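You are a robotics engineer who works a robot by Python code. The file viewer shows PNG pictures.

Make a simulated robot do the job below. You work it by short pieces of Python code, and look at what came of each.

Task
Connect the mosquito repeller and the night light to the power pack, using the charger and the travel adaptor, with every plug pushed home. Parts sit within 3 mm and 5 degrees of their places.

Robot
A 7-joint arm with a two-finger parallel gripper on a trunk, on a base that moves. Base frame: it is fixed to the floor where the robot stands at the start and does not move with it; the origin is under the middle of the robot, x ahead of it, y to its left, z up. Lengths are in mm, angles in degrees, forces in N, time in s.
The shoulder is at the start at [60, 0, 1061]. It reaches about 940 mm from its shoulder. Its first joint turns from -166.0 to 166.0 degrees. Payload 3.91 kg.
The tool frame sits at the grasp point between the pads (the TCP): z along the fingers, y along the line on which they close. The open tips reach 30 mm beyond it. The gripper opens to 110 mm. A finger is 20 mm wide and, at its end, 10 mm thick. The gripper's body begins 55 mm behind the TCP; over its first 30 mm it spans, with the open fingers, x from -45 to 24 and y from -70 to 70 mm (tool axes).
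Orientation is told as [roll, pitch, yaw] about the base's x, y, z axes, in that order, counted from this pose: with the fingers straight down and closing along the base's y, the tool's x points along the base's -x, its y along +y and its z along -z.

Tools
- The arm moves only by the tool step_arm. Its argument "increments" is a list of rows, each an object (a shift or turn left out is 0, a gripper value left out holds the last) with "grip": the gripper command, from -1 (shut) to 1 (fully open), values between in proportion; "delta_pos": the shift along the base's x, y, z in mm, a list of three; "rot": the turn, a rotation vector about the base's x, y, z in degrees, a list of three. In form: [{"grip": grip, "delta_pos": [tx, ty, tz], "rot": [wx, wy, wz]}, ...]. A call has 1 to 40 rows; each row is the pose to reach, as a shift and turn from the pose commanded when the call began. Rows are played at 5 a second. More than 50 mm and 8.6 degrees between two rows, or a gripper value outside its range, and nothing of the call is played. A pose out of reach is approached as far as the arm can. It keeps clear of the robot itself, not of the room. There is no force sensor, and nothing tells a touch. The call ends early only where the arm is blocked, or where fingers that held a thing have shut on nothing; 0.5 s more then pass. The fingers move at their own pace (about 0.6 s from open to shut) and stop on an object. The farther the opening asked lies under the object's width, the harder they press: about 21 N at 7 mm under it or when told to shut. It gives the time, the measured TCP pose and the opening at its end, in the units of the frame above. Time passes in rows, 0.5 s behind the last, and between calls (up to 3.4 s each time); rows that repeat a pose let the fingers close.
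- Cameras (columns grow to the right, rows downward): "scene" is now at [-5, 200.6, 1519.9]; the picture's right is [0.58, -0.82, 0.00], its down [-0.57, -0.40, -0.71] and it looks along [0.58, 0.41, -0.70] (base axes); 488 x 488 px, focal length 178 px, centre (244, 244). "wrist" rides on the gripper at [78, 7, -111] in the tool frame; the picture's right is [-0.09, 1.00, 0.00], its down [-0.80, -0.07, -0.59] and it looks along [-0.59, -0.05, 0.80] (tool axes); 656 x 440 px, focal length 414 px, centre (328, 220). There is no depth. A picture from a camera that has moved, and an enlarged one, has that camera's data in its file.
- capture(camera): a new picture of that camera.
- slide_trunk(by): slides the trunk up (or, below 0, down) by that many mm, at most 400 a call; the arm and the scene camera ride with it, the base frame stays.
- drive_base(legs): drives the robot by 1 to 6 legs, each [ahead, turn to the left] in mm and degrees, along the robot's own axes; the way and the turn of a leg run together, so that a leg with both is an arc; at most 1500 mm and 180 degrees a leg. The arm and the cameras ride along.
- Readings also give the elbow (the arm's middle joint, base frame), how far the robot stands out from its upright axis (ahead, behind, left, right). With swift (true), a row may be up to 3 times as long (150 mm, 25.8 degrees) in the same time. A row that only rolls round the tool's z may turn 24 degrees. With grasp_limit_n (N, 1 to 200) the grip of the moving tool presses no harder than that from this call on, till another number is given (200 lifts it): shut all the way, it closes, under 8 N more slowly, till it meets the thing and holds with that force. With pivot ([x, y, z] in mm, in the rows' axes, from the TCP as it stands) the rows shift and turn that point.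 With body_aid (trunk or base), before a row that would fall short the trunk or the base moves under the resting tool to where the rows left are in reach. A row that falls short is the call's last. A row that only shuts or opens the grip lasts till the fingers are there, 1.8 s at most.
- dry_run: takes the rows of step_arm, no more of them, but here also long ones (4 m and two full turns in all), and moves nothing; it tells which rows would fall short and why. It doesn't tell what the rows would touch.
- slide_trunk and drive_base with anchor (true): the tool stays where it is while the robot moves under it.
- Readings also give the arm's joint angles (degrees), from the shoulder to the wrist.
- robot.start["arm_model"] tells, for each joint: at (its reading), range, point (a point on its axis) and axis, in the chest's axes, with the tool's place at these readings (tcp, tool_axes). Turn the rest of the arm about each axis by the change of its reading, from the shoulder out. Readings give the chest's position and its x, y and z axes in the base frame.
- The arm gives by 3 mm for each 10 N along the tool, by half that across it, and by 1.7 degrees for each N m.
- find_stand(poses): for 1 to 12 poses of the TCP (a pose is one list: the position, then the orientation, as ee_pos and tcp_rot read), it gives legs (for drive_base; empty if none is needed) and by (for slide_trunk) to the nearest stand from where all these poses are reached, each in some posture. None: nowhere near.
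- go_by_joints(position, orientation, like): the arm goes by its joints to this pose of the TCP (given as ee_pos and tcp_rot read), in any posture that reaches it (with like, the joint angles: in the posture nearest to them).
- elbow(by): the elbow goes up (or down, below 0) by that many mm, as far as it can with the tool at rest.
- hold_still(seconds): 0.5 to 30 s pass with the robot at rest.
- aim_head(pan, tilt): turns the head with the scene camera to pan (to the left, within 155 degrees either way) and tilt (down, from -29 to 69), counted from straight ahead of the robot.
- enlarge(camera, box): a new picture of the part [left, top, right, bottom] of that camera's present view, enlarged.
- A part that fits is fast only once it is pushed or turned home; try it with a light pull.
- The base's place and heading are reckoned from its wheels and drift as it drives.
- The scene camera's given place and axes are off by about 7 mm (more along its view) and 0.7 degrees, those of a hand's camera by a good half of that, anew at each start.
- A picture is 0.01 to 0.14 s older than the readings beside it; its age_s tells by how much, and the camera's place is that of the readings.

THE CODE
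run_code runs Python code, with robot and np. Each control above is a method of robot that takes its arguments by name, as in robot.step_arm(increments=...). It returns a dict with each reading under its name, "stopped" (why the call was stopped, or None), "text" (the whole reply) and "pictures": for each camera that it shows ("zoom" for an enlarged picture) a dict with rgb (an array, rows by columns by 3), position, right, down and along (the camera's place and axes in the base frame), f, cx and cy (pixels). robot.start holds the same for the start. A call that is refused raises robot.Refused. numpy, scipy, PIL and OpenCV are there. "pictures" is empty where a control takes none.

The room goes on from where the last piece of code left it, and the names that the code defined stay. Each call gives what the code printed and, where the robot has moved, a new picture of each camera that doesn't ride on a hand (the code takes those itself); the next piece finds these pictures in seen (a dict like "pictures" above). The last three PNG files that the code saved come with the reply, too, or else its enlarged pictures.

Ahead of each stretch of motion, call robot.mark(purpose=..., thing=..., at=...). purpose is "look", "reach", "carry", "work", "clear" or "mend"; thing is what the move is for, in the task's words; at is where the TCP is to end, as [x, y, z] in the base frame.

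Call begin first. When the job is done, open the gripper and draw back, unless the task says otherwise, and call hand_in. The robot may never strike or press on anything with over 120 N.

Request:
begin()

```text
The code runs in /workdir/runs/start0.
time_s: 0.0
ee_pos: [399.2, 102.7, 1050.0]
tcp_rot: [-0.1, 0.0, 0.0]
width: 110.1
joint angles: [-13.7, 2.4, 3.3, 125.2, -0.2, 52.4, 17.1]
elbow: [111.6, 14.9, 1440.7]
trunk travel left (down, up): [-506.0, 104.0]
robot x, y, heading: [1.0, -0.5, -0.3]
stands out: [453.0, 250.0, 281.0, 258.0]
chest position: [0.3, -0.1, 1061.4]
chest axes: [[1.0, 0.0, 0.0], [0.0, 1.0, -0.0001], [0.0, 0.0001, 1.0]]
head pan, tilt: [35.2, 44.6]
at 0 s; pictures: scene
```

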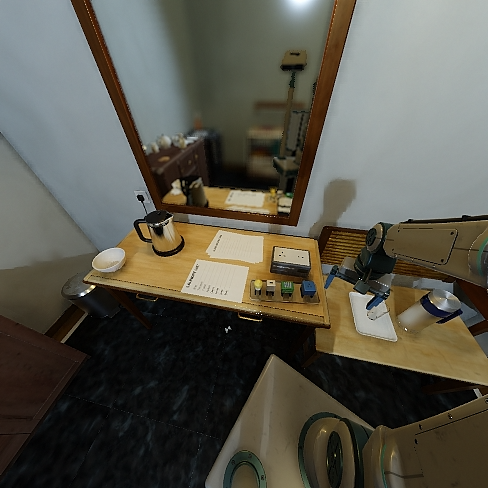

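```python
from PIL import Image
import json
print(robot.start.keys())
print(robot.start['arm_model'])
p=robot.start['pictures']['scene']
print({k:v for k,v in p.items() if k!='rgb'})
r=robot.enlarge(camera='scene',box=[240,230,330,320]); z=r['pictures']['zoom']; print(r['text']); print(z['rgb'].shape,{k:v for k,v in z.items() if k!='rgb'})
Image.fromarray(z['rgb']).save('a.png')
z0=z
r=robot.capture(camera='wrist'); w=r['pictures']['wrist'];print({k:v for k,v in w.items() if k!='rgb'})
Image.fromarray(w['rgb']).save('b.png')
```

```text
dict_keys(['stopped', 'text', 'time_s', 'ee_pos', 'tcp_rot', 'width', 'joint angles', 'elbow', 'trunk travel left (down, up)', 'robot x, y, heading', 'stands out', 'chest position', 'chest axes', 'head pan, tilt', 'pictures', 'arm_model'])
{'at': [-13.67, 2.38, 3.34, 125.18, -0.18, 52.44, 17.11], 'range': [[-164.0, 164.0], [-84.0, 118.0], [-147.0, 147.0], [2.0, 147.0], [-164.0, 164.0], [-115.0, 115.0], [-172.0, 172.0]], 'point': [[60.0, -0.1, -159.9], [60.0, -0.1, 0.1], [64.6, 1.0, 114.0], [111.4, 14.6, 378.2], [218.3, 47.4, 339.9], [398.7, 103.0, 194.8], [398.7, 103.0, 124.8]], 'axis': [[0.0, 0.0001, -1.0], [-0.2363, 0.9717, 0.0001], [0.0404, 0.0097, 0.9991], [-0.2925, 0.9563, 0.0025], [0.7576, 0.2333, -0.6096], [-0.2943, 0.9557, 0.0001], [0.0001, 0.0001, -1.0]], 'slides': [False, False, False, False, False, False, False], 'tcp': [398.7, 103.0, -10.2], 'tool_axes': [[-1.0, -0.0001, -0.0001], [-0.0001, 1.0, 0.0001], [0.0001, 0.0001, -1.0]]}
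{'position': array([  -5. ,  200.6, 1519.9]), 'right': array([ 5.765e-01, -8.171e-01,  1.000e-04]), 'down': array([-0.5735, -0.4047, -0.7123]), 'along': array([ 0.582 ,  0.4106, -0.7019]), 'f': 177.8, 'cx': 244.0, 'cy': 244.0, 'age_s': 0.045}
5.42 times; it has an f, cx and cy of its own
(488, 488, 3) {'position': array([  -5. ,  200.6, 1519.9]), 'right': array([ 5.765e-01, -8.171e-01,  1.000e-04]), 'down': array([-0.5735, -0.4047, -0.7123]), 'along': array([ 0.582 ,  0.4106, -0.7019]), 'f': 964.3, 'cx': 21.7, 'cy': 75.9, 'age_s': 0.045}
{'position': array([ 320.3,  109.5, 1161.9]), 'right': array([ 8.690e-02,  9.962e-01, -7.000e-04]), 'down': array([ 0.8017, -0.0695,  0.5937]), 'along': array([ 0.5914, -0.0522, -0.8047]), 'f': 414.2, 'cx': 328.0, 'cy': 220.0, 'age_s': 0.028}
at 0 s; pictures: a.png, b.png
```

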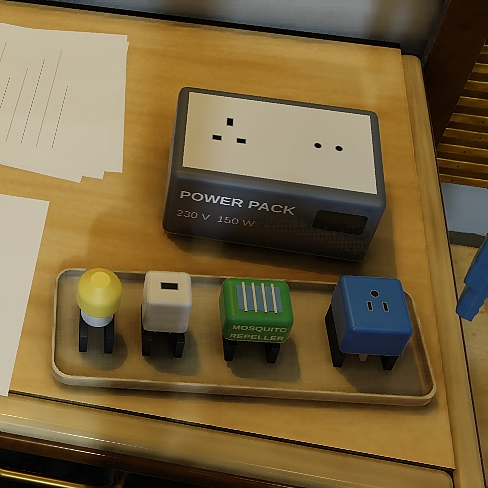

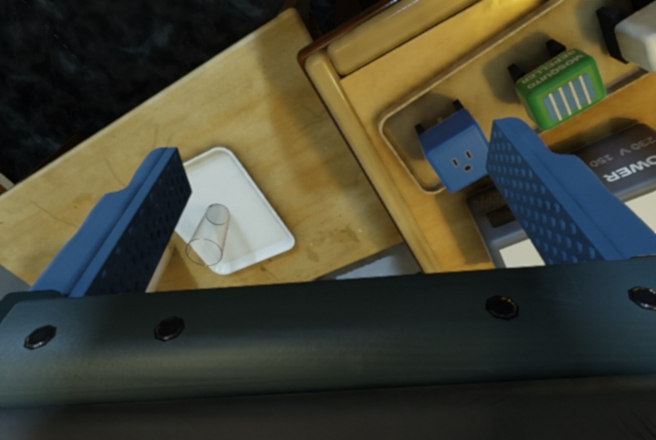

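```python
def zoom(cam,box,name=None):
    r=robot.enlarge(camera=cam,box=box); z=r['pictures']['zoom']
    if name: Image.fromarray(z['rgb']).save(name)
    return z
def up(z,name,k=2):
    im=Image.fromarray(z['rgb']); im.resize((im.width*k,im.height*k),Image.BICUBIC).save(name)
zA=zoom('scene',[244,270,284,310]); up(zA,'a.png')
zB=zoom('scene',[279,270,319,310]); up(zB,'b.png')
zC=zoom('scene',[267,238,315,286]); up(zC,'c.png')
for z in (zA,zB,zC): print(z['rgb'].shape,z['f'],z['cx'],z['cy'])
```

```text
(488, 488, 3) 2169.6 0.0 -317.2
(488, 488, 3) 2169.6 -427.0 -317.2
(488, 488, 3) 1808.0 -233.8 61.0
at 0 s; pictures: a.png, b.png, c.png
```

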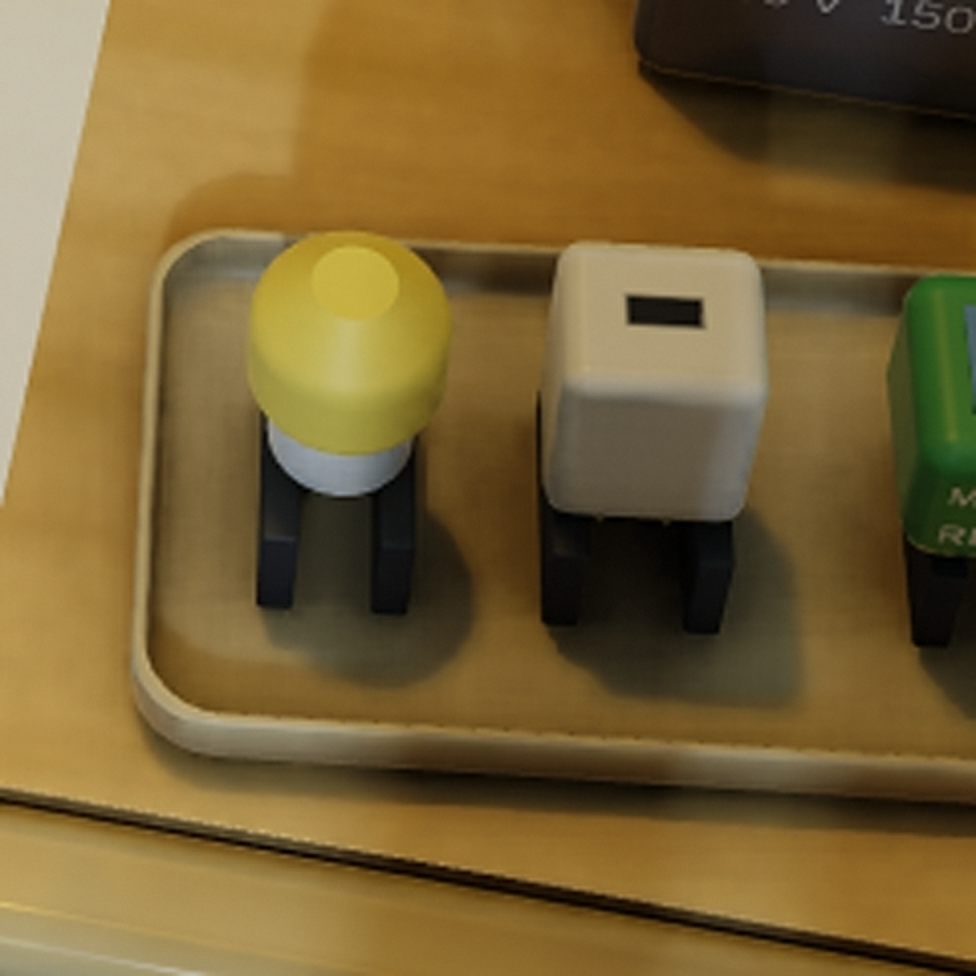

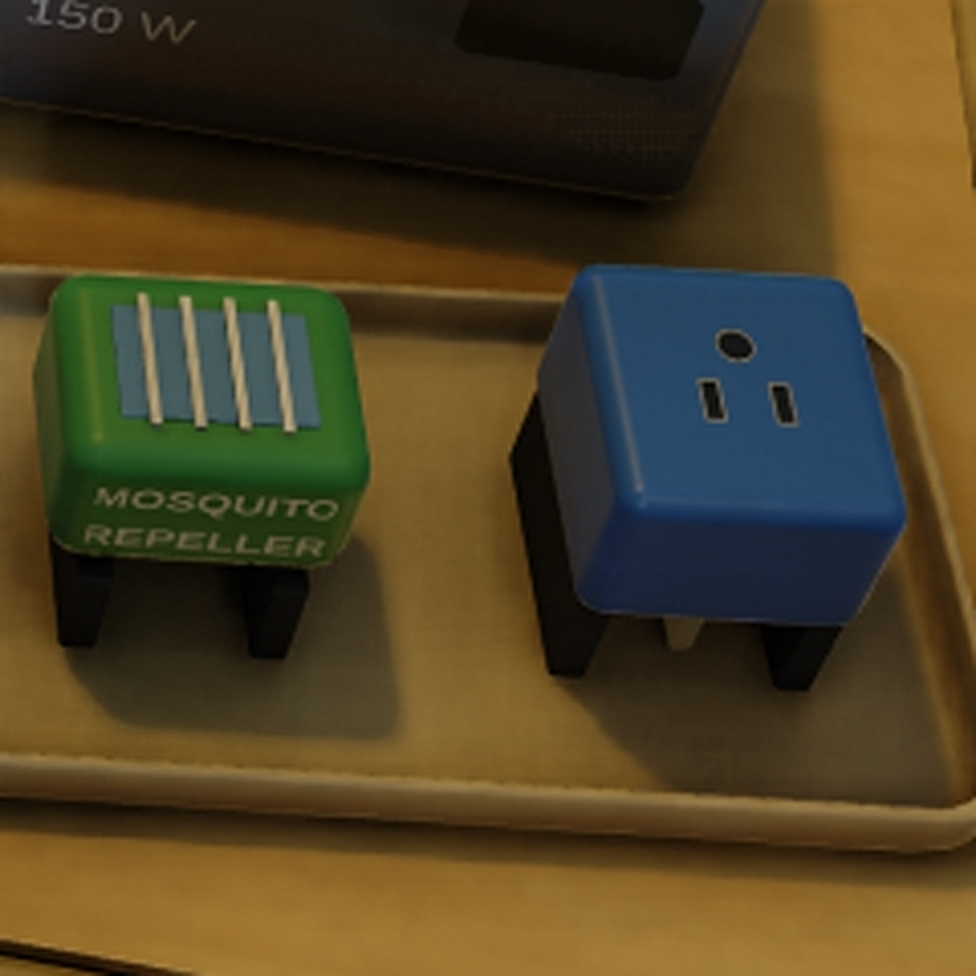

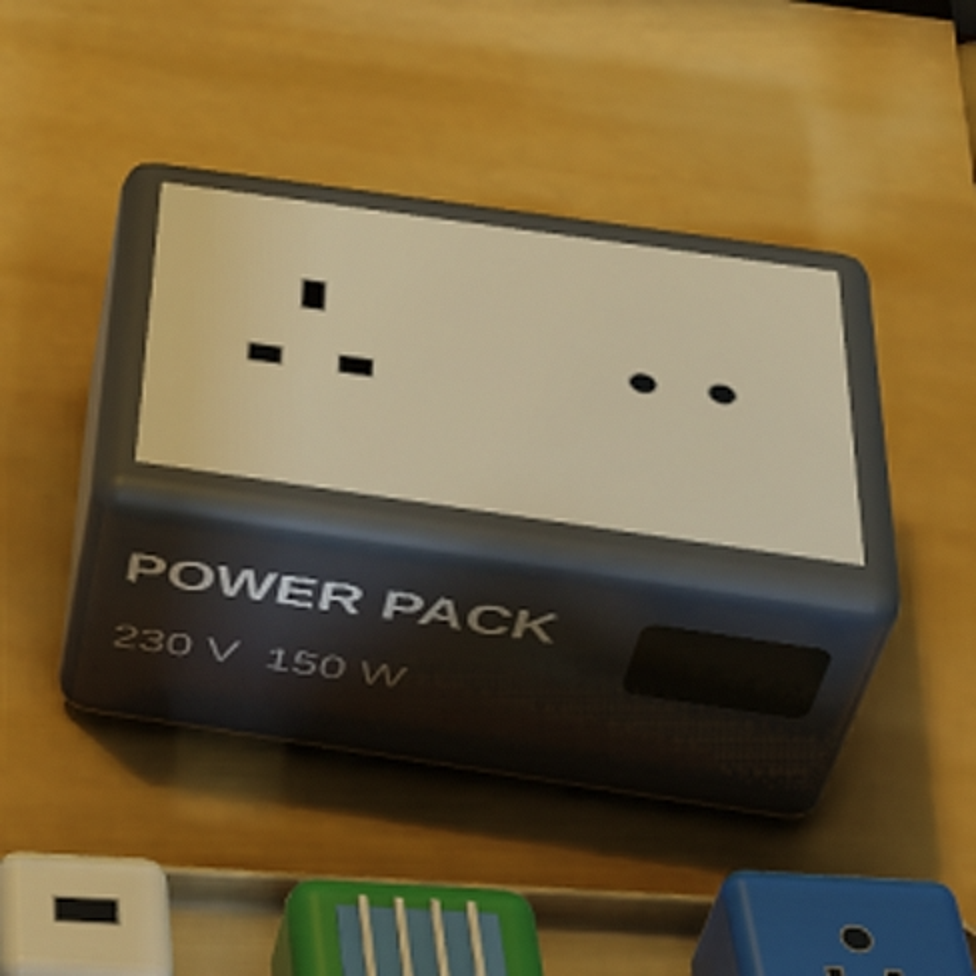

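```python
wA=zoom('wrist',[390,85,540,205],'a.png')
wB=zoom('wrist',[490,0,656,140],'b.png')
wC=zoom('wrist',[440,110,656,280],'c.png')
for z in (wA,wB,wC): print(z['rgb'].shape,z['f'],z['cx'],z['cy'])
```

```text
(440, 656, 3) 1518.6 -174.3 495.0
(440, 656, 3) 1301.7 -374.9 691.4
(440, 656, 3) 1072.0 -192.9 284.7
at 0 s; pictures: a.png, b.png, c.png
```

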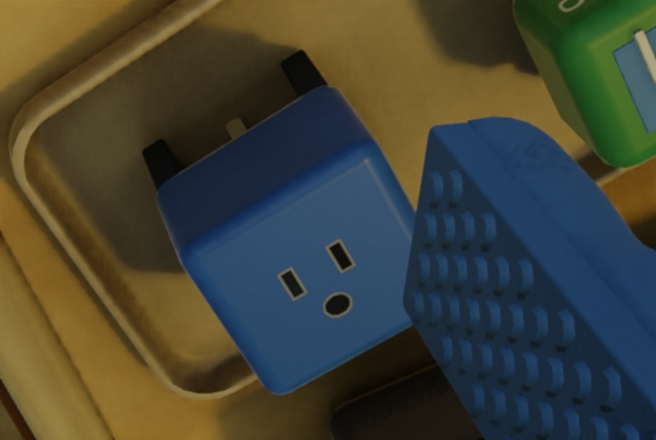

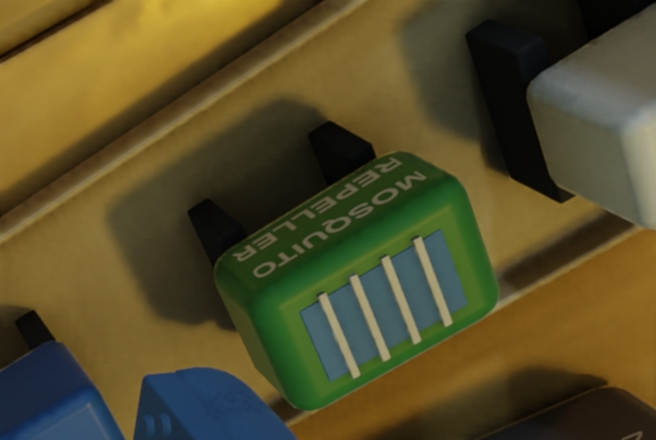

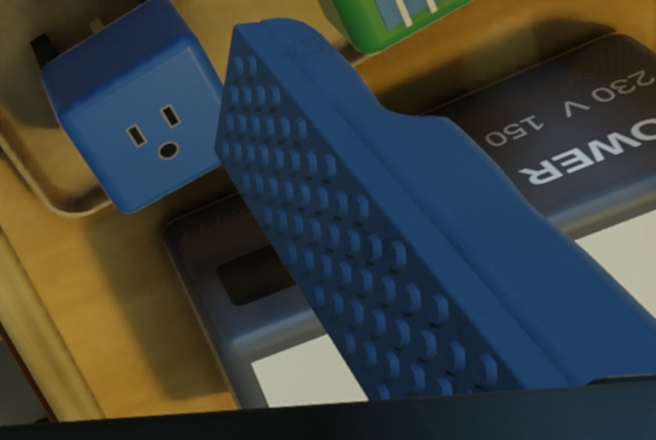

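```python
from scipy.spatial.transform import Rotation as Rot
import cv2
np.set_printoptions(precision=2,suppress=True)
def ray(z,u,v,k=1):
    u/=k; v/=k
    d=z['along']+z['right']*(u-z['cx'])/z['f']+z['down']*(v-z['cy'])/z['f']
    return np.array(z['position'],float), d/np.linalg.norm(d)
def tri(*rays):
    A=np.zeros((3,3));b=np.zeros(3)
    for o,d in rays:
        M=np.eye(3)-np.outer(d,d);A+=M;b+=M@o
    p=np.linalg.solve(A,b)
    return p,[round(float(np.linalg.norm(np.cross(p-o,d))),2) for o,d in rays]
def onz(r,h):
    o,d=r; return o+d*(h-o[2])/d[2]
def proj(z,p):
    q=np.array(p,float)-z['position']; w=q@z['along']
    return np.stack([z['cx']+z['f']*(q@z['right'])/w, z['cy']+z['f']*(q@z['down'])/w],-1)
print('ad round',tri(ray(zB,735,346,2),ray(wA,338,304)))
print('ad L',tri(ray(zB,712,400,2),ray(wA,340,256)))
print('ad R',tri(ray(zB,784,404,2),ray(wA,292,284)))
print('ad pin',tri(ray(zB,679,648,2),ray(wA,233,121)))
print('rail L',tri(ray(zB,566,675,2),ray(wA,292,56)))
print('rail R',tri(ray(zB,792,689,2),ray(wA,152,144)))
print('rep FL',tri(ray(zB,121,415,2),ray(wB,440,229)))
print('rep FR',tri(ray(zB,321,429,2),ray(wB,301,311)))
print('rep BL',tri(ray(zB,111,306,2),ray(wB,467,305)))
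print('rep BR',tri(ray(zB,305,316,2),ray(wB,332,382)))
print('pack FR',tri(ray(zC,864,565,2),ray(wC,251,363)))
```

```text
ad round (array([507.71, 215.  , 849.38]), [2.57, 2.57])
ad L (array([495.12, 214.24, 848.96]), [2.5, 2.5])
ad R (array([500.8 , 203.54, 850.16]), [2.47, 2.47])
ad pin (array([483.93, 201.1 , 792.98]), [2.13, 2.13])
rail L (array([470.  , 215.99, 788.05]), [2.22, 2.22])
rail R (array([489.17, 181.11, 791.24]), [2.16, 2.16])
rep FL (array([436.29, 299.21, 842.19]), [2.7, 2.7])
rep FR (array([453.04, 268.8 , 844.35]), [2.41, 2.41])
rep BL (array([456.16, 311.12, 842.01]), [2.46, 2.46])
rep BR (array([473.37, 281.17, 843.71]), [2.44, 2.44])
pack FR (array([594.57, 250.47, 861.92]), [3.05, 3.05])
at 0 s; pictures: none, as the robot has not moved
```

```python
H=860
P={n:onz(ray(zC,u,v,2),H) for n,(u,v) in dict(BL=(162,183),BR=(839,272),FR=(864,565),FL=(135,460),E=(313.5,295),L=(265,353),N=(356,366),e1=(643,383),e2=(722,394)).items()}
for k,v in P.items(): print(k,v)
def ang(a,b): d=b-a; return round(float(np.degrees(np.arctan2(d[1],d[0]))),2), round(float(np.linalg.norm(d)),2)
for a,b in [('FR','FL'),('BR','BL'),('FL','BL'),('FR','BR'),('N','L'),('e2','e1')]: print(a,b,ang(P[a],P[b]))
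print(ang((P['L']+P['N'])/2,P['E']))
print('rails',[onz(ray(zA,u,v,2),788) for u,v in [(275,607),(389,613),(559,624),(701,633)]],[onz(ray(zB,u,v,2),788) for u,v in [(77,645),(267,658),(566,675),(792,689)]])
for h in (845,850,855,860): print(h,'usb',onz(ray(zA,665,311,2),h),'light',onz(ray(zA,355,282,2),h))
z=zoom('scene',[150,180,400,430]); up(z,'a.png')
```

```text
BL [616.82 442.32 860.  ]
BR [686.58 289.53 860.  ]
FR [600.47 250.88 860.  ]
FL [531.24 403.78 860.  ]
E [603.91 393.14 860.  ]
L [579.65 394.14 860.  ]
N [588.61 374.11 860.  ]
e1 [623.7  314.86 860.  ]
e2 [631.38 297.86 860.  ]
FR FL (114.36, 167.84)
BR BL (114.54, 167.97)
FL BL (24.25, 93.86)
FR BR (24.17, 94.38)
N L (114.09, 21.95)
e2 e1 (114.31, 18.65)
(24.5, 21.74)
rails [array([362.26, 397.  , 788.  ]), array([373.45, 379.01, 788.  ]), array([389.73, 352.04, 788.  ]), array([403.31, 329.61, 788.  ])] [array([425.68, 293.67, 788.  ]), array([443.51, 263.84, 788.  ]), array([472.07, 217.43, 788.  ]), array([493.32, 182.46, 788.  ])]
845 usb [424.47 355.89 845.  ] light [397.29 405.12 845.  ]
850 usb [421.29 354.74 850.  ] light [394.31 403.6  850.  ]
855 usb [418.11 353.59 855.  ] light [391.33 402.09 855.  ]
860 usb [414.93 352.43 860.  ] light [388.35 400.57 860.  ]
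at 0 s; pictures: a.png
```

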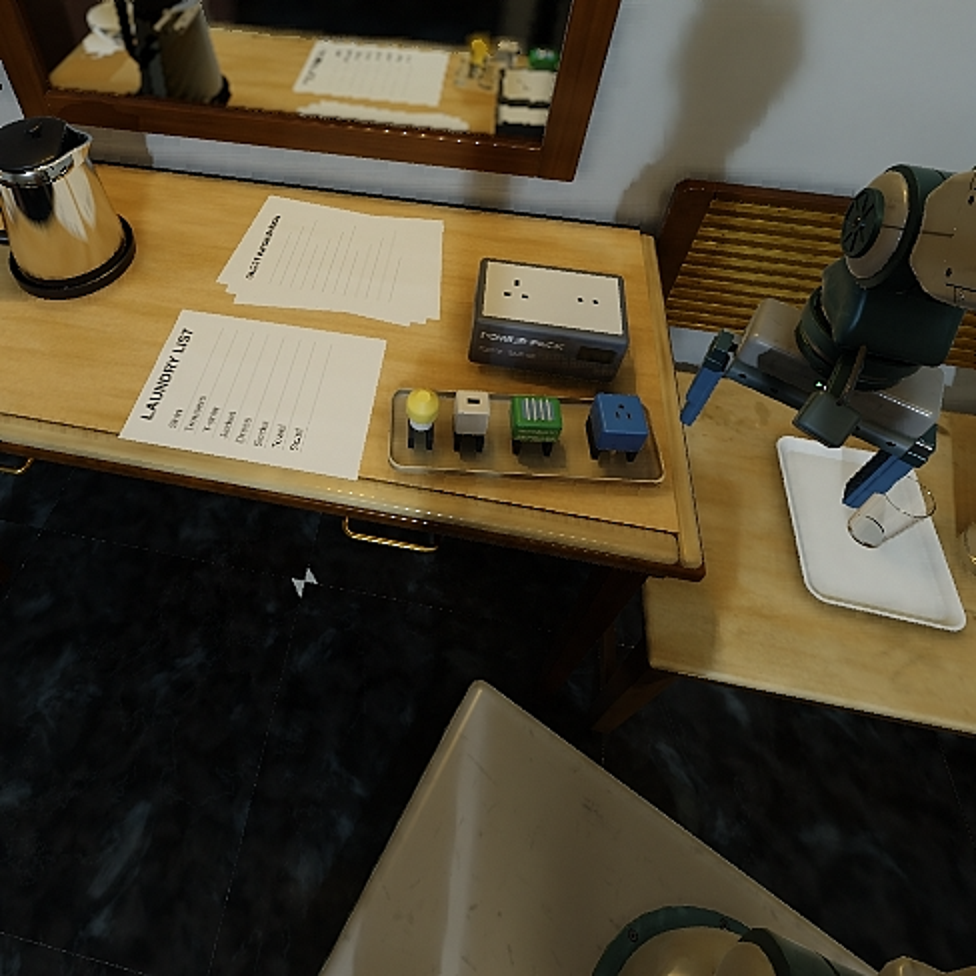

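```python
import time,pickle
def mosaic(cam='wrist',n=4,rows=None):
    W,Hh=(656,440) if cam=='wrist' else (488,488)
    big=np.zeros((Hh*n,W*n,3),np.uint8); meta=None
    for i in (rows if rows is not None else range(n)):
        for j in range(n):
            z=zoom(cam,[W*j//n,Hh*i//n,W*(j+1)//n,Hh*(i+1)//n])
            big[Hh*i:Hh*(i+1),W*j:W*(j+1)]=z['rgb']
            m=(z['f'],z['cx']+W*j,z['cy']+Hh*i)
            if meta is None: meta=dict(z); meta.update(cx=m[1],cy=m[2])
            elif abs(m[1]-meta['cx'])+abs(m[2]-meta['cy'])>0.2 or np.abs(z['position']-meta['position']).max()>0.01: print('diff',m,z['position'])
    meta['rgb']=big
    return meta
t=time.time()
V={}
V['start']=mosaic(rows=[0,1,2]); V['start']['rd']={k:robot.start[k] for k in ('ee_pos','tcp_rot','width','joint angles','chest position')}
print(time.time()-t,{k:v for k,v in V['start'].items() if k!='rgb'})
Image.fromarray(V['start']['rgb'][:1320]).resize((1312,660)).save('a.png')
S0=dict(zA=zA,zB=zB,zC=zC)
p0=np.array(robot.start['ee_pos'])
rows=[dict(delta_pos=list(np.array(p)-p0),rot=[0,0,y]) for p,y in [((501,211,925),-58.7),((501,211,847),-58.7),((501,211,920),-58.7),((550,300,950),28),((594,388,950),114.3),((594,388,893),114.3)]]
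print(robot.dry_run(increments=rows)['text'])
```

```text
7.299067497253418 {'position': array([ 320.3,  109.5, 1161.9]), 'right': array([ 0.09,  1.  , -0.  ]), 'down': array([ 0.8 , -0.07,  0.59]), 'along': array([ 0.59, -0.05, -0.8 ]), 'f': 1656.7, 'cx': 1312.0, 'cy': 880.0, 'age_s': 0.028, 'rd': {'ee_pos': [399.2, 102.7, 1050.0], 'tcp_rot': [-0.1, 0.0, 0.0], 'width': 110.1, 'joint angles': [-13.7, 2.4, 3.3, 125.2, -0.2, 52.4, 17.1], 'chest position': [0.3, -0.1, 1061.4]}}
every row is in reach
at 0 s; pictures: scene, a.png
```

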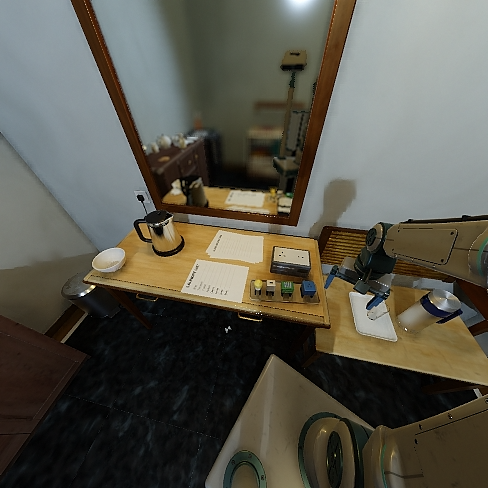

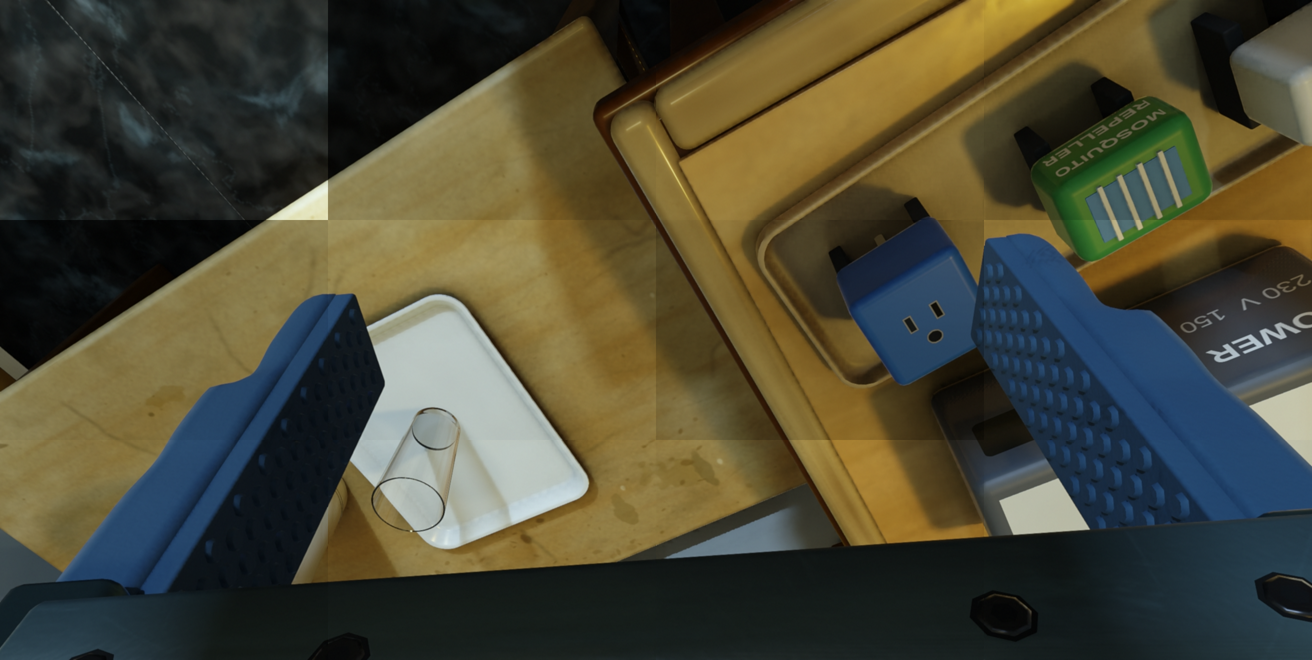

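```python
R0=np.diag([-1.,1,-1])
def Rtool(rpy): return Rot.from_euler('xyz',rpy,degrees=True).as_matrix()@R0
s=V['start']
for u,v in [(355,294),(384,384),(987,240),(972,332)]:
    print(onz(ray(s,u*2,v*2),1050.9-30)-np.array([398.7,102.8,1050.9]))
cmd=dict(p=np.array([399.0,102.8,1050.7]),R=Rot.identity(),g=1.0)
LOG=[]
def gw(w): return w/55.-1
def rd(r): return {k:r[k] for k in ('ee_pos','tcp_rot','width','joint angles','chest position')}
def Ry(y): return Rot.from_euler('z',y,degrees=True)
def play(poses,**kw):
    # poses: list of (p, rotvec-from-start deg, grip)
    rows=[dict(delta_pos=[float(x) for x in (np.array(p)-cmd['p'])],rot=[float(x) for x in rv],grip=float(g)) for p,rv,g in poses]
    r=robot.step_arm(increments=rows,**kw)
    p,rv,g=poses[-1]
    cmd['p']=np.array(p,float); cmd['R']=Rot.from_rotvec(rv,degrees=True)*cmd['R']; cmd['g']=g
    LOG.append((dict(cmd),rd(r),r['stopped']))
    print('t',r['time_s'],'stopped',r['stopped'],'cmd',cmd['p'],cmd['R'].as_euler('xyz',degrees=True),'\n   ',rd(r))
    global last; last=r
    return r
def ease(n): 
    t=np.arange(1,n+1)/n; return 0.5-0.5*np.cos(np.pi*t)
def line(p,dyaw=0,g=None,n=None,rv=None,**kw):
    p=np.array(p,float); rv=np.array([0,0,dyaw] if rv is None else rv,float); g=cmd['g'] if g is None else g
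    if n is None: n=int(max(2,np.ceil(np.linalg.norm(p-cmd['p'])/22),np.ceil(np.linalg.norm(rv)/5.2)))
    return play([(cmd['p']+(p-cmd['p'])*s,rv*s,cmd['g']+(g-cmd['g'])*s) for s in ease(n)],**kw)
def view(name,file='a.png',rows=(0,1,2)):
    m=mosaic(rows=list(rows)); m['rd']=rd(last); m['cmd']=dict(cmd); V[name]=m
    if file: Image.fromarray(m['rgb'][:1320]).resize((1312,660),Image.LANCZOS).save(file)
    return m
robot.mark(purpose='reach',thing='travel adaptor',at=[501,211,848])
line([501,211,915],-58.7,gw(80))
m=view('ad_h')
print({k:v for k,v in m.items() if k!='rgb'})
S={}
S['ad_h']=zoom('scene',[270,230,350,310]); up(S['ad_h'],'b.png')
```

```text
[-13.49 -55.64 -30.  ]
[  6.52 -55.84 -30.  ]
[-14.09  60.62 -30.  ]
[  4.7   60.53 -30.  ]
t 2.9 stopped None cmd [501. 211. 915.] [  0.    0.  -58.7] 
    {'ee_pos': [501.4, 210.1, 914.4], 'tcp_rot': [-0.1, 0.1, -58.6], 'width': 80.9, 'joint angles': [-28.6, 32.2, -4.0, 107.6, 3.4, 40.6, 81.2], 'chest position': [0.5, -0.0, 1061.4]}
{'position': array([ 466.7,  281. , 1026.8]), 'right': array([ 0.9 ,  0.45, -0.  ]), 'down': array([ 0.36, -0.72,  0.59]), 'along': array([ 0.26, -0.53, -0.81]), 'f': 1656.7, 'cx': 1312.0, 'cy': 880.0, 'age_s': 0.021, 'rd': {'ee_pos': [501.4, 210.1, 914.4], 'tcp_rot': [-0.1, 0.1, -58.6], 'width': 80.9, 'joint angles': [-28.6, 32.2, -4.0, 107.6, 3.4, 40.6, 81.2], 'chest position': [0.5, -0.0, 1061.4]}, 'cmd': {'p': array([501., 211., 915.]), 'R': Rotation.from_matrix(array([[ 0.52,  0.85,  0.  ],
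                            [-0.85,  0.52, -0.  ],
                            [-0.  ,  0.  ,  1.  ]])), 'g': np.float64(0.4545454545454546)}}
at 3 s; pictures: scene, a.png, b.png
```

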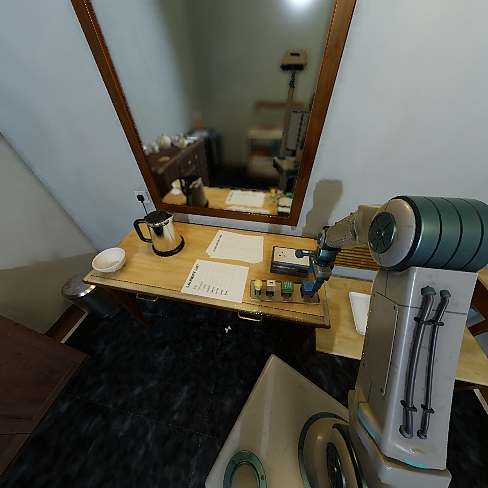

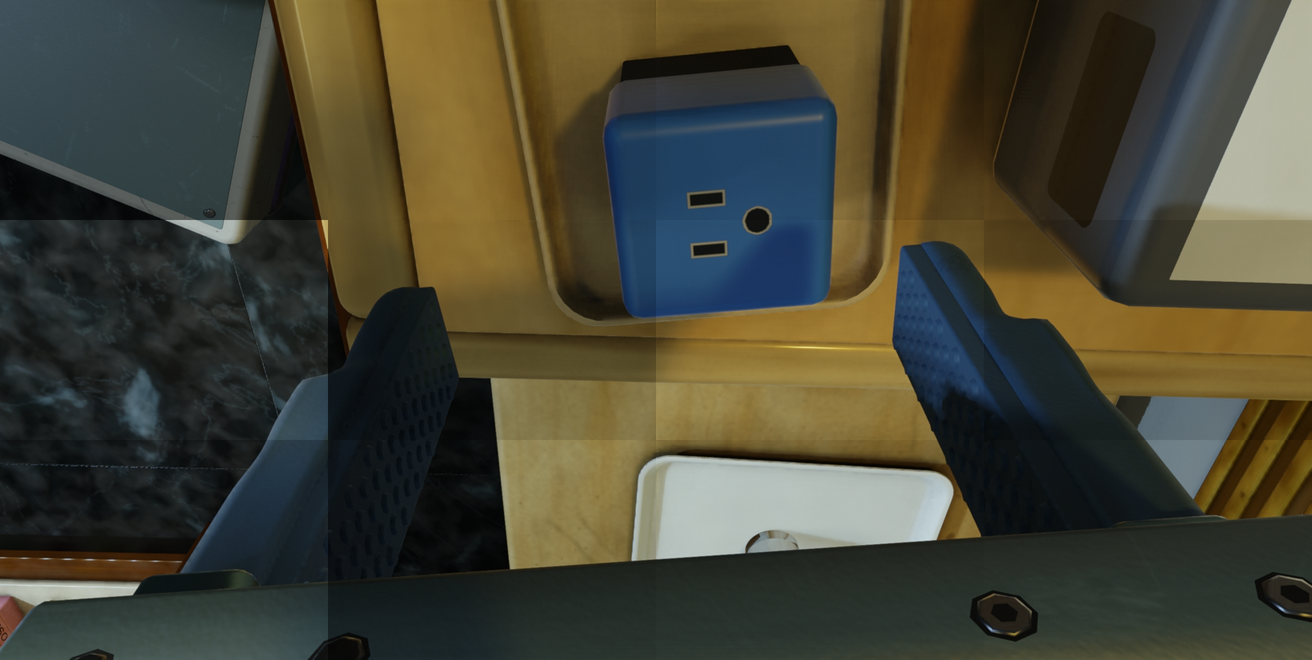

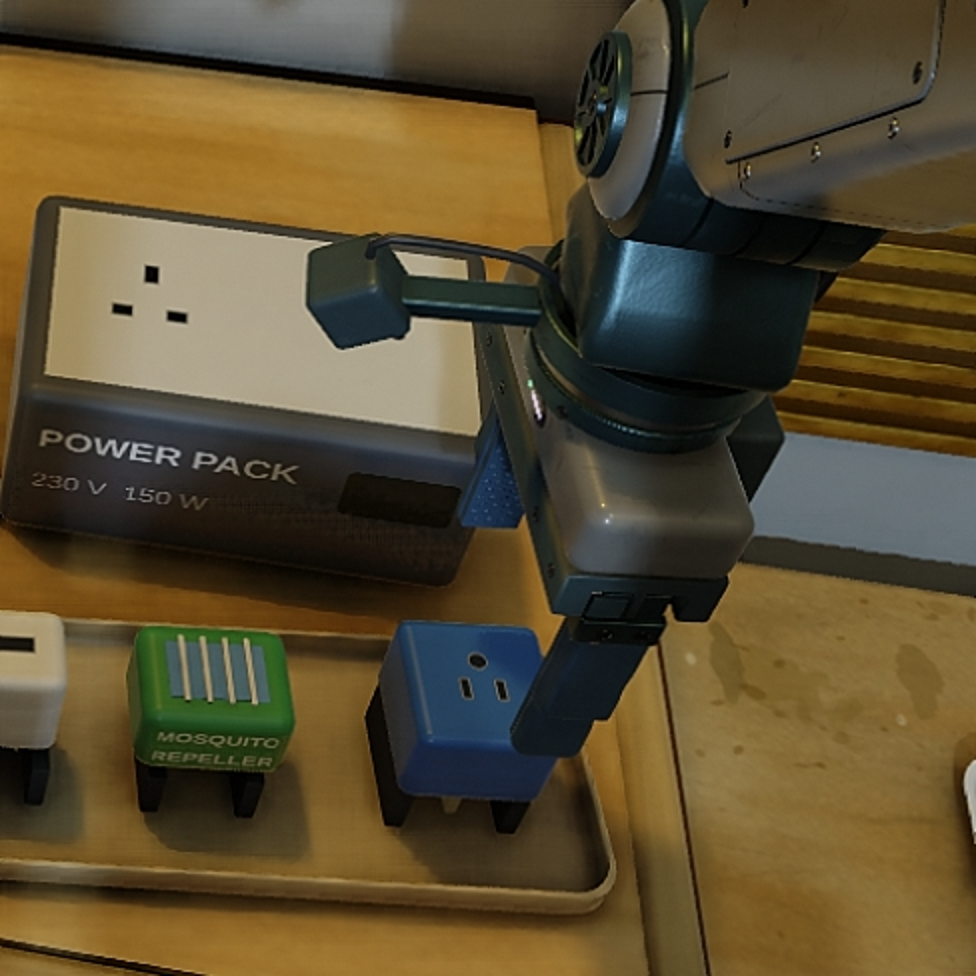

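```python
from PIL import ImageDraw
from scipy.ndimage import map_coordinates, gaussian_filter, label
def crops(items,file,hw=40,k=4,cols=4,gamma=1.0):
    ims=[]
    for z,u,v in items:
        u0,v0=int(round(u))-hw,int(round(v))-hw
        im=Image.fromarray(z['rgb']).crop((u0,v0,u0+2*hw,v0+2*hw))
        a=np.array(im).astype(float); a=(a/max(a.max(),1))**gamma*255
        im=Image.fromarray(a.astype(np.uint8)).resize((2*hw*k,2*hw*k),Image.BICUBIC); d=ImageDraw.Draw(im)
        x,y=(u-u0)*k,(v-v0)*k
        for a,b in [((x-12,y),(x-4,y)),((x+4,y),(x+12,y)),((x,y-12),(x,y-4)),((x,y+4),(x,y+12))]: d.line([a,b],fill=(255,0,0))
        d.text((2,2),f'{u:.1f},{v:.1f}',fill=(255,255,255)); ims.append(im)
    n=len(ims); s=2*hw*k; out=Image.new('RGB',(s*min(cols,n),s*((n+cols-1)//cols)))
    for i,im in enumerate(ims): out.paste(im,(s*(i%cols),s*(i//cols)))
    out.save(file)
def blob(z,u,v,hw=25,frac=0.5,ch=None,info=False):
    u0,v0=max(int(u)-hw,0),max(int(v)-hw,0)
    a=z['rgb'][v0:v0+2*hw,u0:u0+2*hw].astype(float); a=a.max(2) if ch is None else a[...,ch]
    a=cv2.resize(gaussian_filter(a,0.6),None,fx=4,fy=4,interpolation=cv2.INTER_CUBIC)
    iu,iv=int((u-u0)*4),int((v-v0)*4)
    lo=np.median(a[iv-4:iv+5,iu-4:iu+5]); hi=np.percentile(a,75)
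    L,_=label(a<lo+(hi-lo)*frac); mk=L==L[iv,iu]
    yy,xx=np.nonzero(mk)
    c=np.array([u0+(xx.mean()+.5)/4,v0+(yy.mean()+.5)/4])
    if info:
        cs,_=cv2.findContours(mk.astype(np.uint8),cv2.RETR_EXTERNAL,cv2.CHAIN_APPROX_NONE)
        return c,(cs[0][:,0,:]+.5)/4+[u0,v0]
    return c
def edgepts(z,a,b,w=6,n=30):
    a=np.array(a,float);b=np.array(b,float);t=(b-a)/np.linalg.norm(b-a);nn=np.array([-t[1],t[0]])
    ss=np.arange(-w-2,w+2.01,0.25);pts=[]
    for f in np.linspace(0,1,n):
        c=a+(b-a)*f
        q=c[None,None]+ss[:,None,None]*nn+np.arange(-2,3)[None,:,None]*t
        pr=np.stack([map_coordinates(z['rgb'][...,i],[q[...,1]-.5,q[...,0]-.5],order=1,output=float).mean(1) for i in range(3)],1)
        g=np.linalg.norm(np.gradient(gaussian_filter(pr,(3,0)),axis=0),axis=1); i=8+np.argmax(g[8:-8])
        den=g[i-1]-2*g[i]+g[i+1]; o=0.5*(g[i-1]-g[i+1])/den if den<0 else 0
        pts.append(c+nn*(ss[i]+np.clip(o,-1,1)*.25))
    return np.array(pts)
def edge(z,a,b,w=6,n=30):
    pts=edgepts(z,a,b,w,n); keep=np.ones(len(pts),bool)
    for _ in range(5):
        c=pts[keep].mean(0); t=np.linalg.svd(pts[keep]-c)[2][0]; nn=np.array([-t[1],t[0]]); e=(pts-c)@nn
        keep=np.abs(e)<max(0.3,2.5*np.median(np.abs(e))*1.48)
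    return np.array([nn[0],nn[1],-nn@c])
def inter(l1,l2): x=np.cross(l1,l2); return x[:2]/x[2]
s=V['start'];h=V['ad_h']
crops([(s,710,588),(s,768,768),(s,1974,480),(s,1944,664),(h,868,575),(h,916,755),(h,1802,495),(h,1785,685)],'a.png',hw=50,k=3,gamma=0.6)
it=[(s,*blob(s,1869,673)),(s,*blob(s,1872,619)),(s,*blob(s,1821,650)),(h,*blob(h,1515,440,45)),(h,*blob(h,1412,398,45)),(h,*blob(h,1418,498,45))]
it+=[(zB,*blob(zB,367.5,173,16)),(zB,*blob(zB,356,200,16)),(zB,*blob(zB,392,202,16))]
crops(it,'b.png',cols=3,hw=45,k=3)
Image.fromarray(h['rgb'][0:800,1100:2000]).save('c.png')
```

```text
at 3 s; pictures: a.png, b.png, c.png
```

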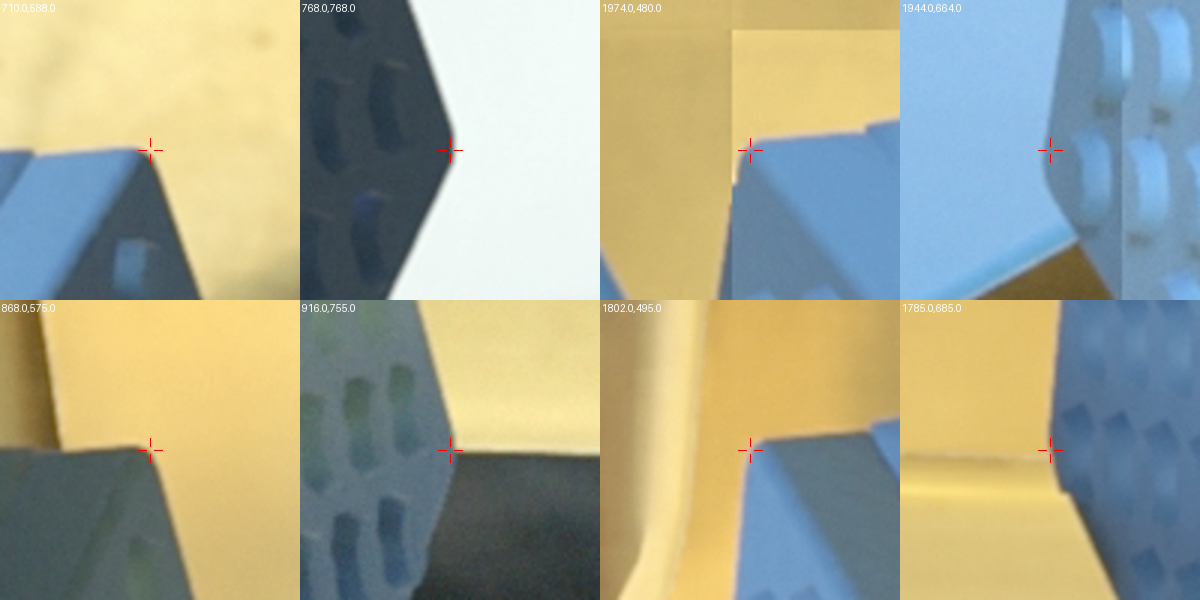

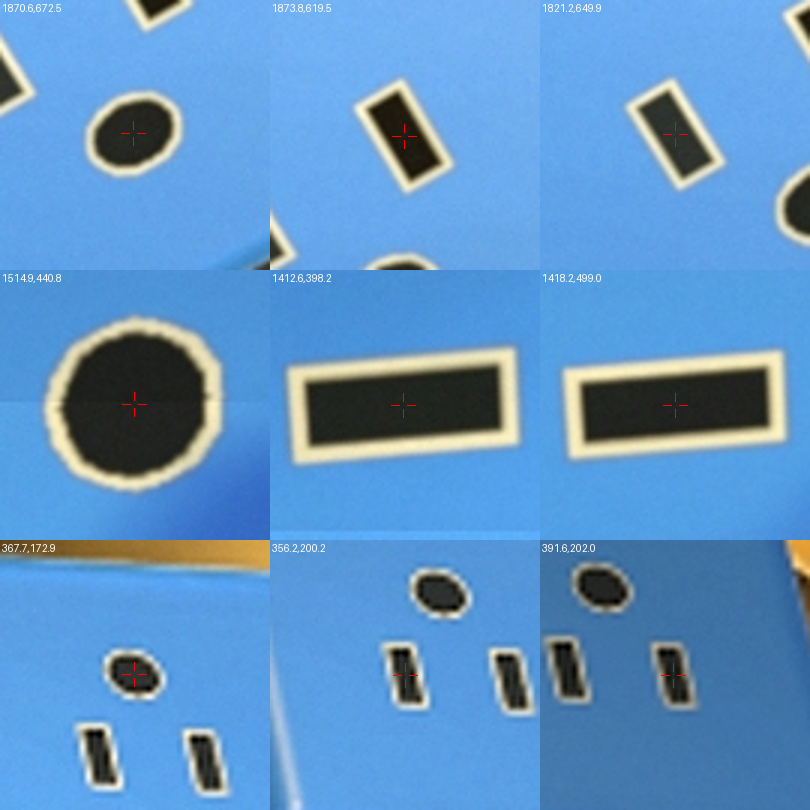

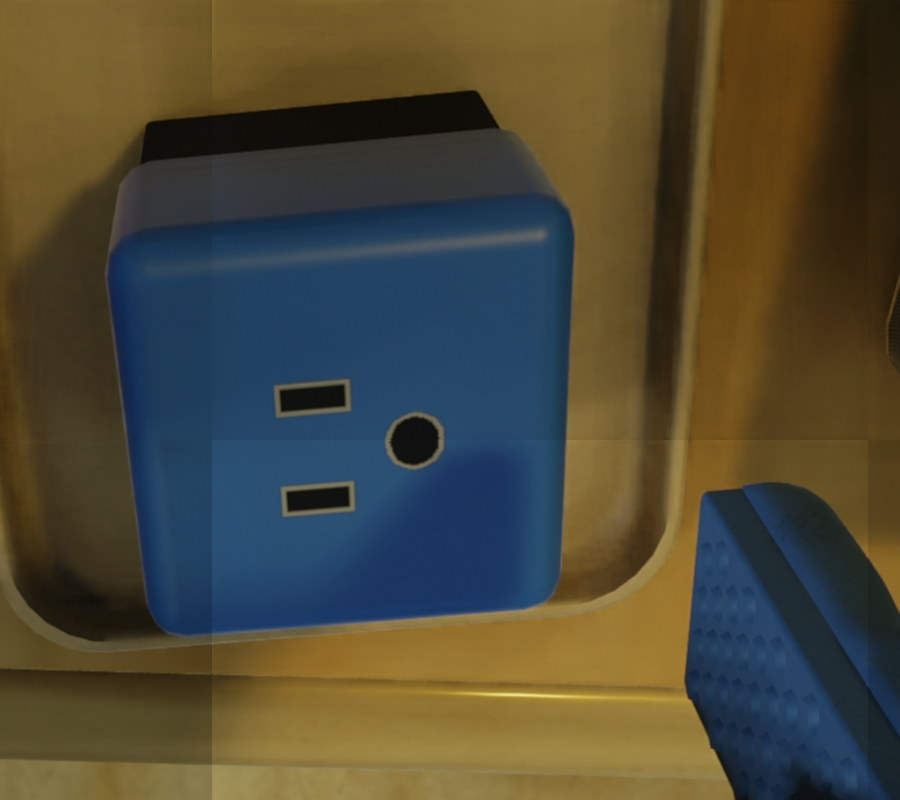

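```python
from scipy.optimize import least_squares
def Rc(z):
    M=np.stack([z['right'],z['down'],z['along']],1); u,_,vt=np.linalg.svd(M); return u@vt
def mount():
    ts=[];Rs=[]
    for n,z in V.items():
        Rt=Rtool(z['rd']['tcp_rot']); ts.append(Rt.T@(z['position']-np.array(z['rd']['ee_pos']))); Rs.append(Rt.T@Rc(z))
    Rm=Rot.from_matrix(Rs).mean()
    return np.mean(ts,0),Rm.as_matrix(),np.array(ts),(Rot.from_matrix(Rs)*Rm.inv()).as_rotvec(degrees=True)
tm,Rm,a,b=mount(); print(tm,a,b)
def toolpose(z):
    Rt=Rc(z)@Rm.T; return z['position']-Rt@tm,Rt
CAL=dict(w=np.zeros(6),s=np.zeros(6))
def iss(z): return z['position'][0]<150
def cal(z,x=None):
    if x is None: x=CAL['s' if iss(z) else 'w']
    R=Rc(z); R2=R@Rot.from_rotvec(x[3:],degrees=True).as_matrix()
    o=dict(z); o.update(position=z['position']+R@x[:3],right=R2[:,0],down=R2[:,1],along=R2[:,2]); return o
OBS=[] # (view,name,uv,sigma)
for (z,u,v),n in zip(it,['adE','adL','adR']*3): OBS.append((z,n,np.array([u,v]),0.6))
# plate corners
def corners(z,cs,w=4,m=0.08):
    cs=[np.array(c,float) for c in cs]; Ls=[edge(z,cs[i]+(cs[(i+1)%4]-cs[i])*m,cs[i]+(cs[(i+1)%4]-cs[i])*(1-m),w) for i in range(4)]
    return [inter(Ls[i-1],Ls[i]) for i in range(4)]
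cs=corners(zC,np.array([(162,183),(839,272),(864,565),(135,460)])/2,3)
for n,c in zip(['BL','BR','FR','FL'],cs): OBS.append((zC,n,c,0.6))
for n,(u,v) in dict(E=(313.5,295),L=(265,353),N=(356,366),e1=(643,383),e2=(722,394)).items(): OBS.append((zC,n,blob(zC,u/2,v/2,15),0.5))
c=inter(edge(h,(2346,545),(2395,448)),edge(h,(2352,560),(2600,566)));OBS.append((h,'FR',c,1));print(c)
c=inter(edge(s,(2010,996),(2080,966)),edge(s,(2004,1010),(2024,1058)));OBS.append((s,'FR',c,1));print(c)
for n,a,b in [('rFL',(121,415),(440,229)),('rFR',(321,429),(301,311)),('rBL',(111,306),(467,305)),('rBR',(305,316),(332,382))]:
    OBS.append((zB,n,np.array(a)/2,1.2));OBS.append((wB,n,np.array(b)+.0,1.2))
FING=[(s,1,-1,110.0,(710.5,586)),(s,-1,-1,110.0,(771,767)),(s,1,1,110.0,(1972,477)),(s,-1,1,110.0,(1940,671)),
      (h,1,-1,80.6,(869.5,573)),(h,-1,-1,80.6,(919,755)),(h,1,1,80.6,(1802,492)),(h,-1,1,80.6,(1784,686))]
EXTRA=[]
PT={}
def ba(verbose=True):
    names=sorted({o[1] for o in OBS})
    for n in names:
        if n not in PT:
            rs=[ray(cal(z),*uv) for z,m,uv,_ in OBS if m==n]
            PT[n]=tri(*rs)[0] if len(rs)>1 else onz(rs[0],860)
    def res(x,show=False):
        w,sc,fx=x[:6],x[6:12],x[12:15]; Q={n:x[15+3*i:18+3*i] for i,n in enumerate(names)}
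        r=list(w/[3,3,4,.35,.35,.35])+list(sc/[5,5,8,.6,.6,.6])+list((fx-[10,0.4,30])/[.5,.4,.7])
        for z,n,uv,sg in OBS:
            e=proj(cal(z,sc if iss(z) else w),Q[n])-uv; r+=list(e/sg)
            if show and np.abs(e/sg).max()>1.5: print('  res',n,z['position'],e)
        for z,sx,sy,wd,uv in FING:
            p,Rt=toolpose(z); e=proj(cal(z,w),p+Rt@[sx*fx[0],sy*(wd/2+fx[1]),fx[2]])-uv; r+=list(e/2.5)
            if show and np.abs(e).max()>2: print('  fing',e)
        for n in ['BL','BR','FL','E','L','N','e1','e2']: r.append((Q[n][2]-Q['FR'][2])/0.2)
        for n in ['adL','adR']: r.append((Q[n][2]-Q['adE'][2])/0.1)
        for f in EXTRA: r+=list(f(Q))
        return np.array(r)
    x0=np.concatenate([CAL['w'],CAL['s'],[10,.4,30]]+[PT[n] for n in names])
    o=least_squares(res,x0,loss='soft_l1',f_scale=2); x=o.x
    sd=np.sqrt(np.diag(np.linalg.pinv(o.jac.T@o.jac)))
    CAL['w'],CAL['s']=x[:6],x[6:12]
    for i,n in enumerate(names): PT[n]=x[15+3*i:18+3*i]
    print('w',x[:6],sd[:6],'\ns',x[6:12],sd[6:12],'\nf',x[12:15],'cost',o.cost); res(x,True)
    if verbose:
        for i,n in enumerate(names): print(n,PT[n],sd[15+3*i:18+3*i])
ba()
print(ang(PT['adR'],PT['adL']),ang((PT['adR']+PT['adL'])/2,PT['adE']),(PT['adR']+PT['adL']+PT['adE'])/3)
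for a,b in [('FR','FL'),('BR','BL'),('FL','BL'),('FR','BR'),('N','L'),('e2','e1')]: print(a,b,ang(PT[a],PT[b]))
```

```text
[  78.85    6.87 -112.09] [[  78.9     6.6  -111.91]
 [  78.79    7.13 -112.28]] [[-0.1  0.   0. ]
 [ 0.1 -0.  -0. ]]
[2338.02  559.73]
[1998.04 1001.09]
w [-2.97  1.26  9.22 -0.38  0.21  0.37] [0.43 0.47 1.22 0.09 0.13 0.1 ] 
s [-0.76  0.85 -1.91 -0.   -0.02  0.14] [3.91 4.26 3.96 0.27 0.26 0.19] 
f [ 9.69  0.86 29.89] cost 6.667331515860122
BL [624.96 446.09 849.44] [1.47 1.29 1.58]
BR [695.01 290.66 849.44] [1.38 0.79 1.58]
E [611.47 395.87 849.44] [1.24 1.02 1.58]
FL [537.38 406.57 849.44] [1.06 1.06 1.58]
FR [607.36 251.06 849.44] [0.78 0.48 1.57]
L [586.69 396.94 849.44] [1.15 1.01 1.58]
N [595.84 376.65 849.44] [1.13 0.92 1.58]
adE [522.91 216.28 829.93] [0.22 0.43 1.3 ]
adL [509.45 215.49 829.92] [0.2  0.43 1.3 ]
adR [516.06 204.66 829.93] [0.2  0.44 1.3 ]
e1 [631.1  316.21 849.44] [1.11 0.73 1.58]
e2 [638.92 298.87 849.44] [1.11 0.69 1.58]
rBL [468.23 315.13 825.05] [0.76 0.9  2.06]
rBR [486.17 284.36 826.27] [0.81 0.77 2.  ]
rFL [447.91 303.09 824.45] [0.68 0.86 2.01]
rFR [465.5  271.85 826.12] [0.72 0.72 1.95]
(121.41, 12.7) (31.42, 11.9) [516.14 212.15 829.93]
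FR FL (114.23, 170.54)
BR BL (114.26, 170.49)
FL BL (24.28, 96.09)
FR BR (24.31, 96.18)
N L (114.25, 22.26)
e2 e1 (114.26, 19.02)
at 3 s; pictures: none, as the robot has not moved
```

```python
nr=np.linalg.norm
EXTRA.append(lambda Q:[(nr(Q['adL']-Q['adR'])-12.7)/.05,(nr((Q['adL']+Q['adR'])/2-Q['adE'])-11.9)/.05,(nr(Q['L']-Q['N'])-22.2)/.05,(nr((Q['L']+Q['N'])/2-Q['E'])-22.2)/.05,(nr(Q['e1']-Q['e2'])-19)/.05])
ba(False); print(PT['adE'],PT['E'])
from scipy.spatial import ConvexHull
_i=np.arange(500)+.5; _ph=np.arccos(1-2*_i/500); _th=np.pi*(1+5**.5)*_i
SPH=np.stack([np.cos(_th)*np.sin(_ph),np.sin(_th)*np.sin(_ph),np.cos(_ph)],1)
def rbox(dx,dy,dz,r):
    # origin at top centre, x depth axis, y row axis
    return SPH*r+np.sign(SPH)*(np.array([dx,dy,dz])/2-r)-[0,0,dz/2]
def sil(z,pts):
    uv=proj(cal(z),pts); return uv[ConvexHull(uv).vertices]
def overlay(z,polys,file=None,box=None,k=1,pts=(),gamma=0.7):
    al=np.vstack(list(polys)+[np.array(pts).reshape(-1,2)])
    if box is None: box=[int(al[:,0].min())-30,int(al[:,1].min())-30,int(al[:,0].max())+30,int(al[:,1].max())+30]
    im=Image.fromarray(z['rgb']).crop(box); a=np.array(im)/255.; im=Image.fromarray((a**gamma*255).astype(np.uint8)); im=im.resize((int(im.width*k),int(im.height*k)),Image.BICUBIC); d=ImageDraw.Draw(im)
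    for p in polys:
        q=(np.vstack([p,p[:1]])-box[:2])*k-.5
        L=np.r_[0,np.cumsum(nr(np.diff(q,axis=0),axis=1))]
        for t in np.arange(0,L[-1],4): d.point((round(np.interp(t,L,q[:,0])),round(np.interp(t,L,q[:,1]))),fill=(255,0,0))
    for p in pts:
        x,y=(np.array(p)-box[:2])*k; d.line([(x-4,y),(x+4,y)],fill=(0,255,0)); d.line([(x,y-4),(x,y+4)],fill=(0,255,0))
    if file: im.save(file)
    return im
def side(ims,file):
    out=Image.new('RGB',(sum(i.width for i in ims),max(i.height for i in ims)));x=0
    for i in ims: out.paste(i,(x,0));x+=i.width
    out.save(file)
c=(PT['adR']+PT['adL']+PT['adE'])/3
pts=c+Ry(31.4).apply(rbox(52,52,40,4))
side([overlay(h,[sil(h,pts)]),overlay(s,[sil(s,pts)],k=1.5),overlay(zB,[sil(zB,pts)],k=2.5)],'a.png')
```

```text
w [-2.97  1.25  9.22 -0.38  0.21  0.37] [0.4  0.46 1.18 0.09 0.12 0.09] 
s [-0.72  0.99 -1.79  0.   -0.02  0.14] [3.88 4.2  3.54 0.27 0.25 0.19] 
f [ 9.69  0.86 29.89] cost 6.69004416715281
[522.91 216.29 829.94] [611.48 395.86 849.46]
at 3 s; pictures: a.png
```

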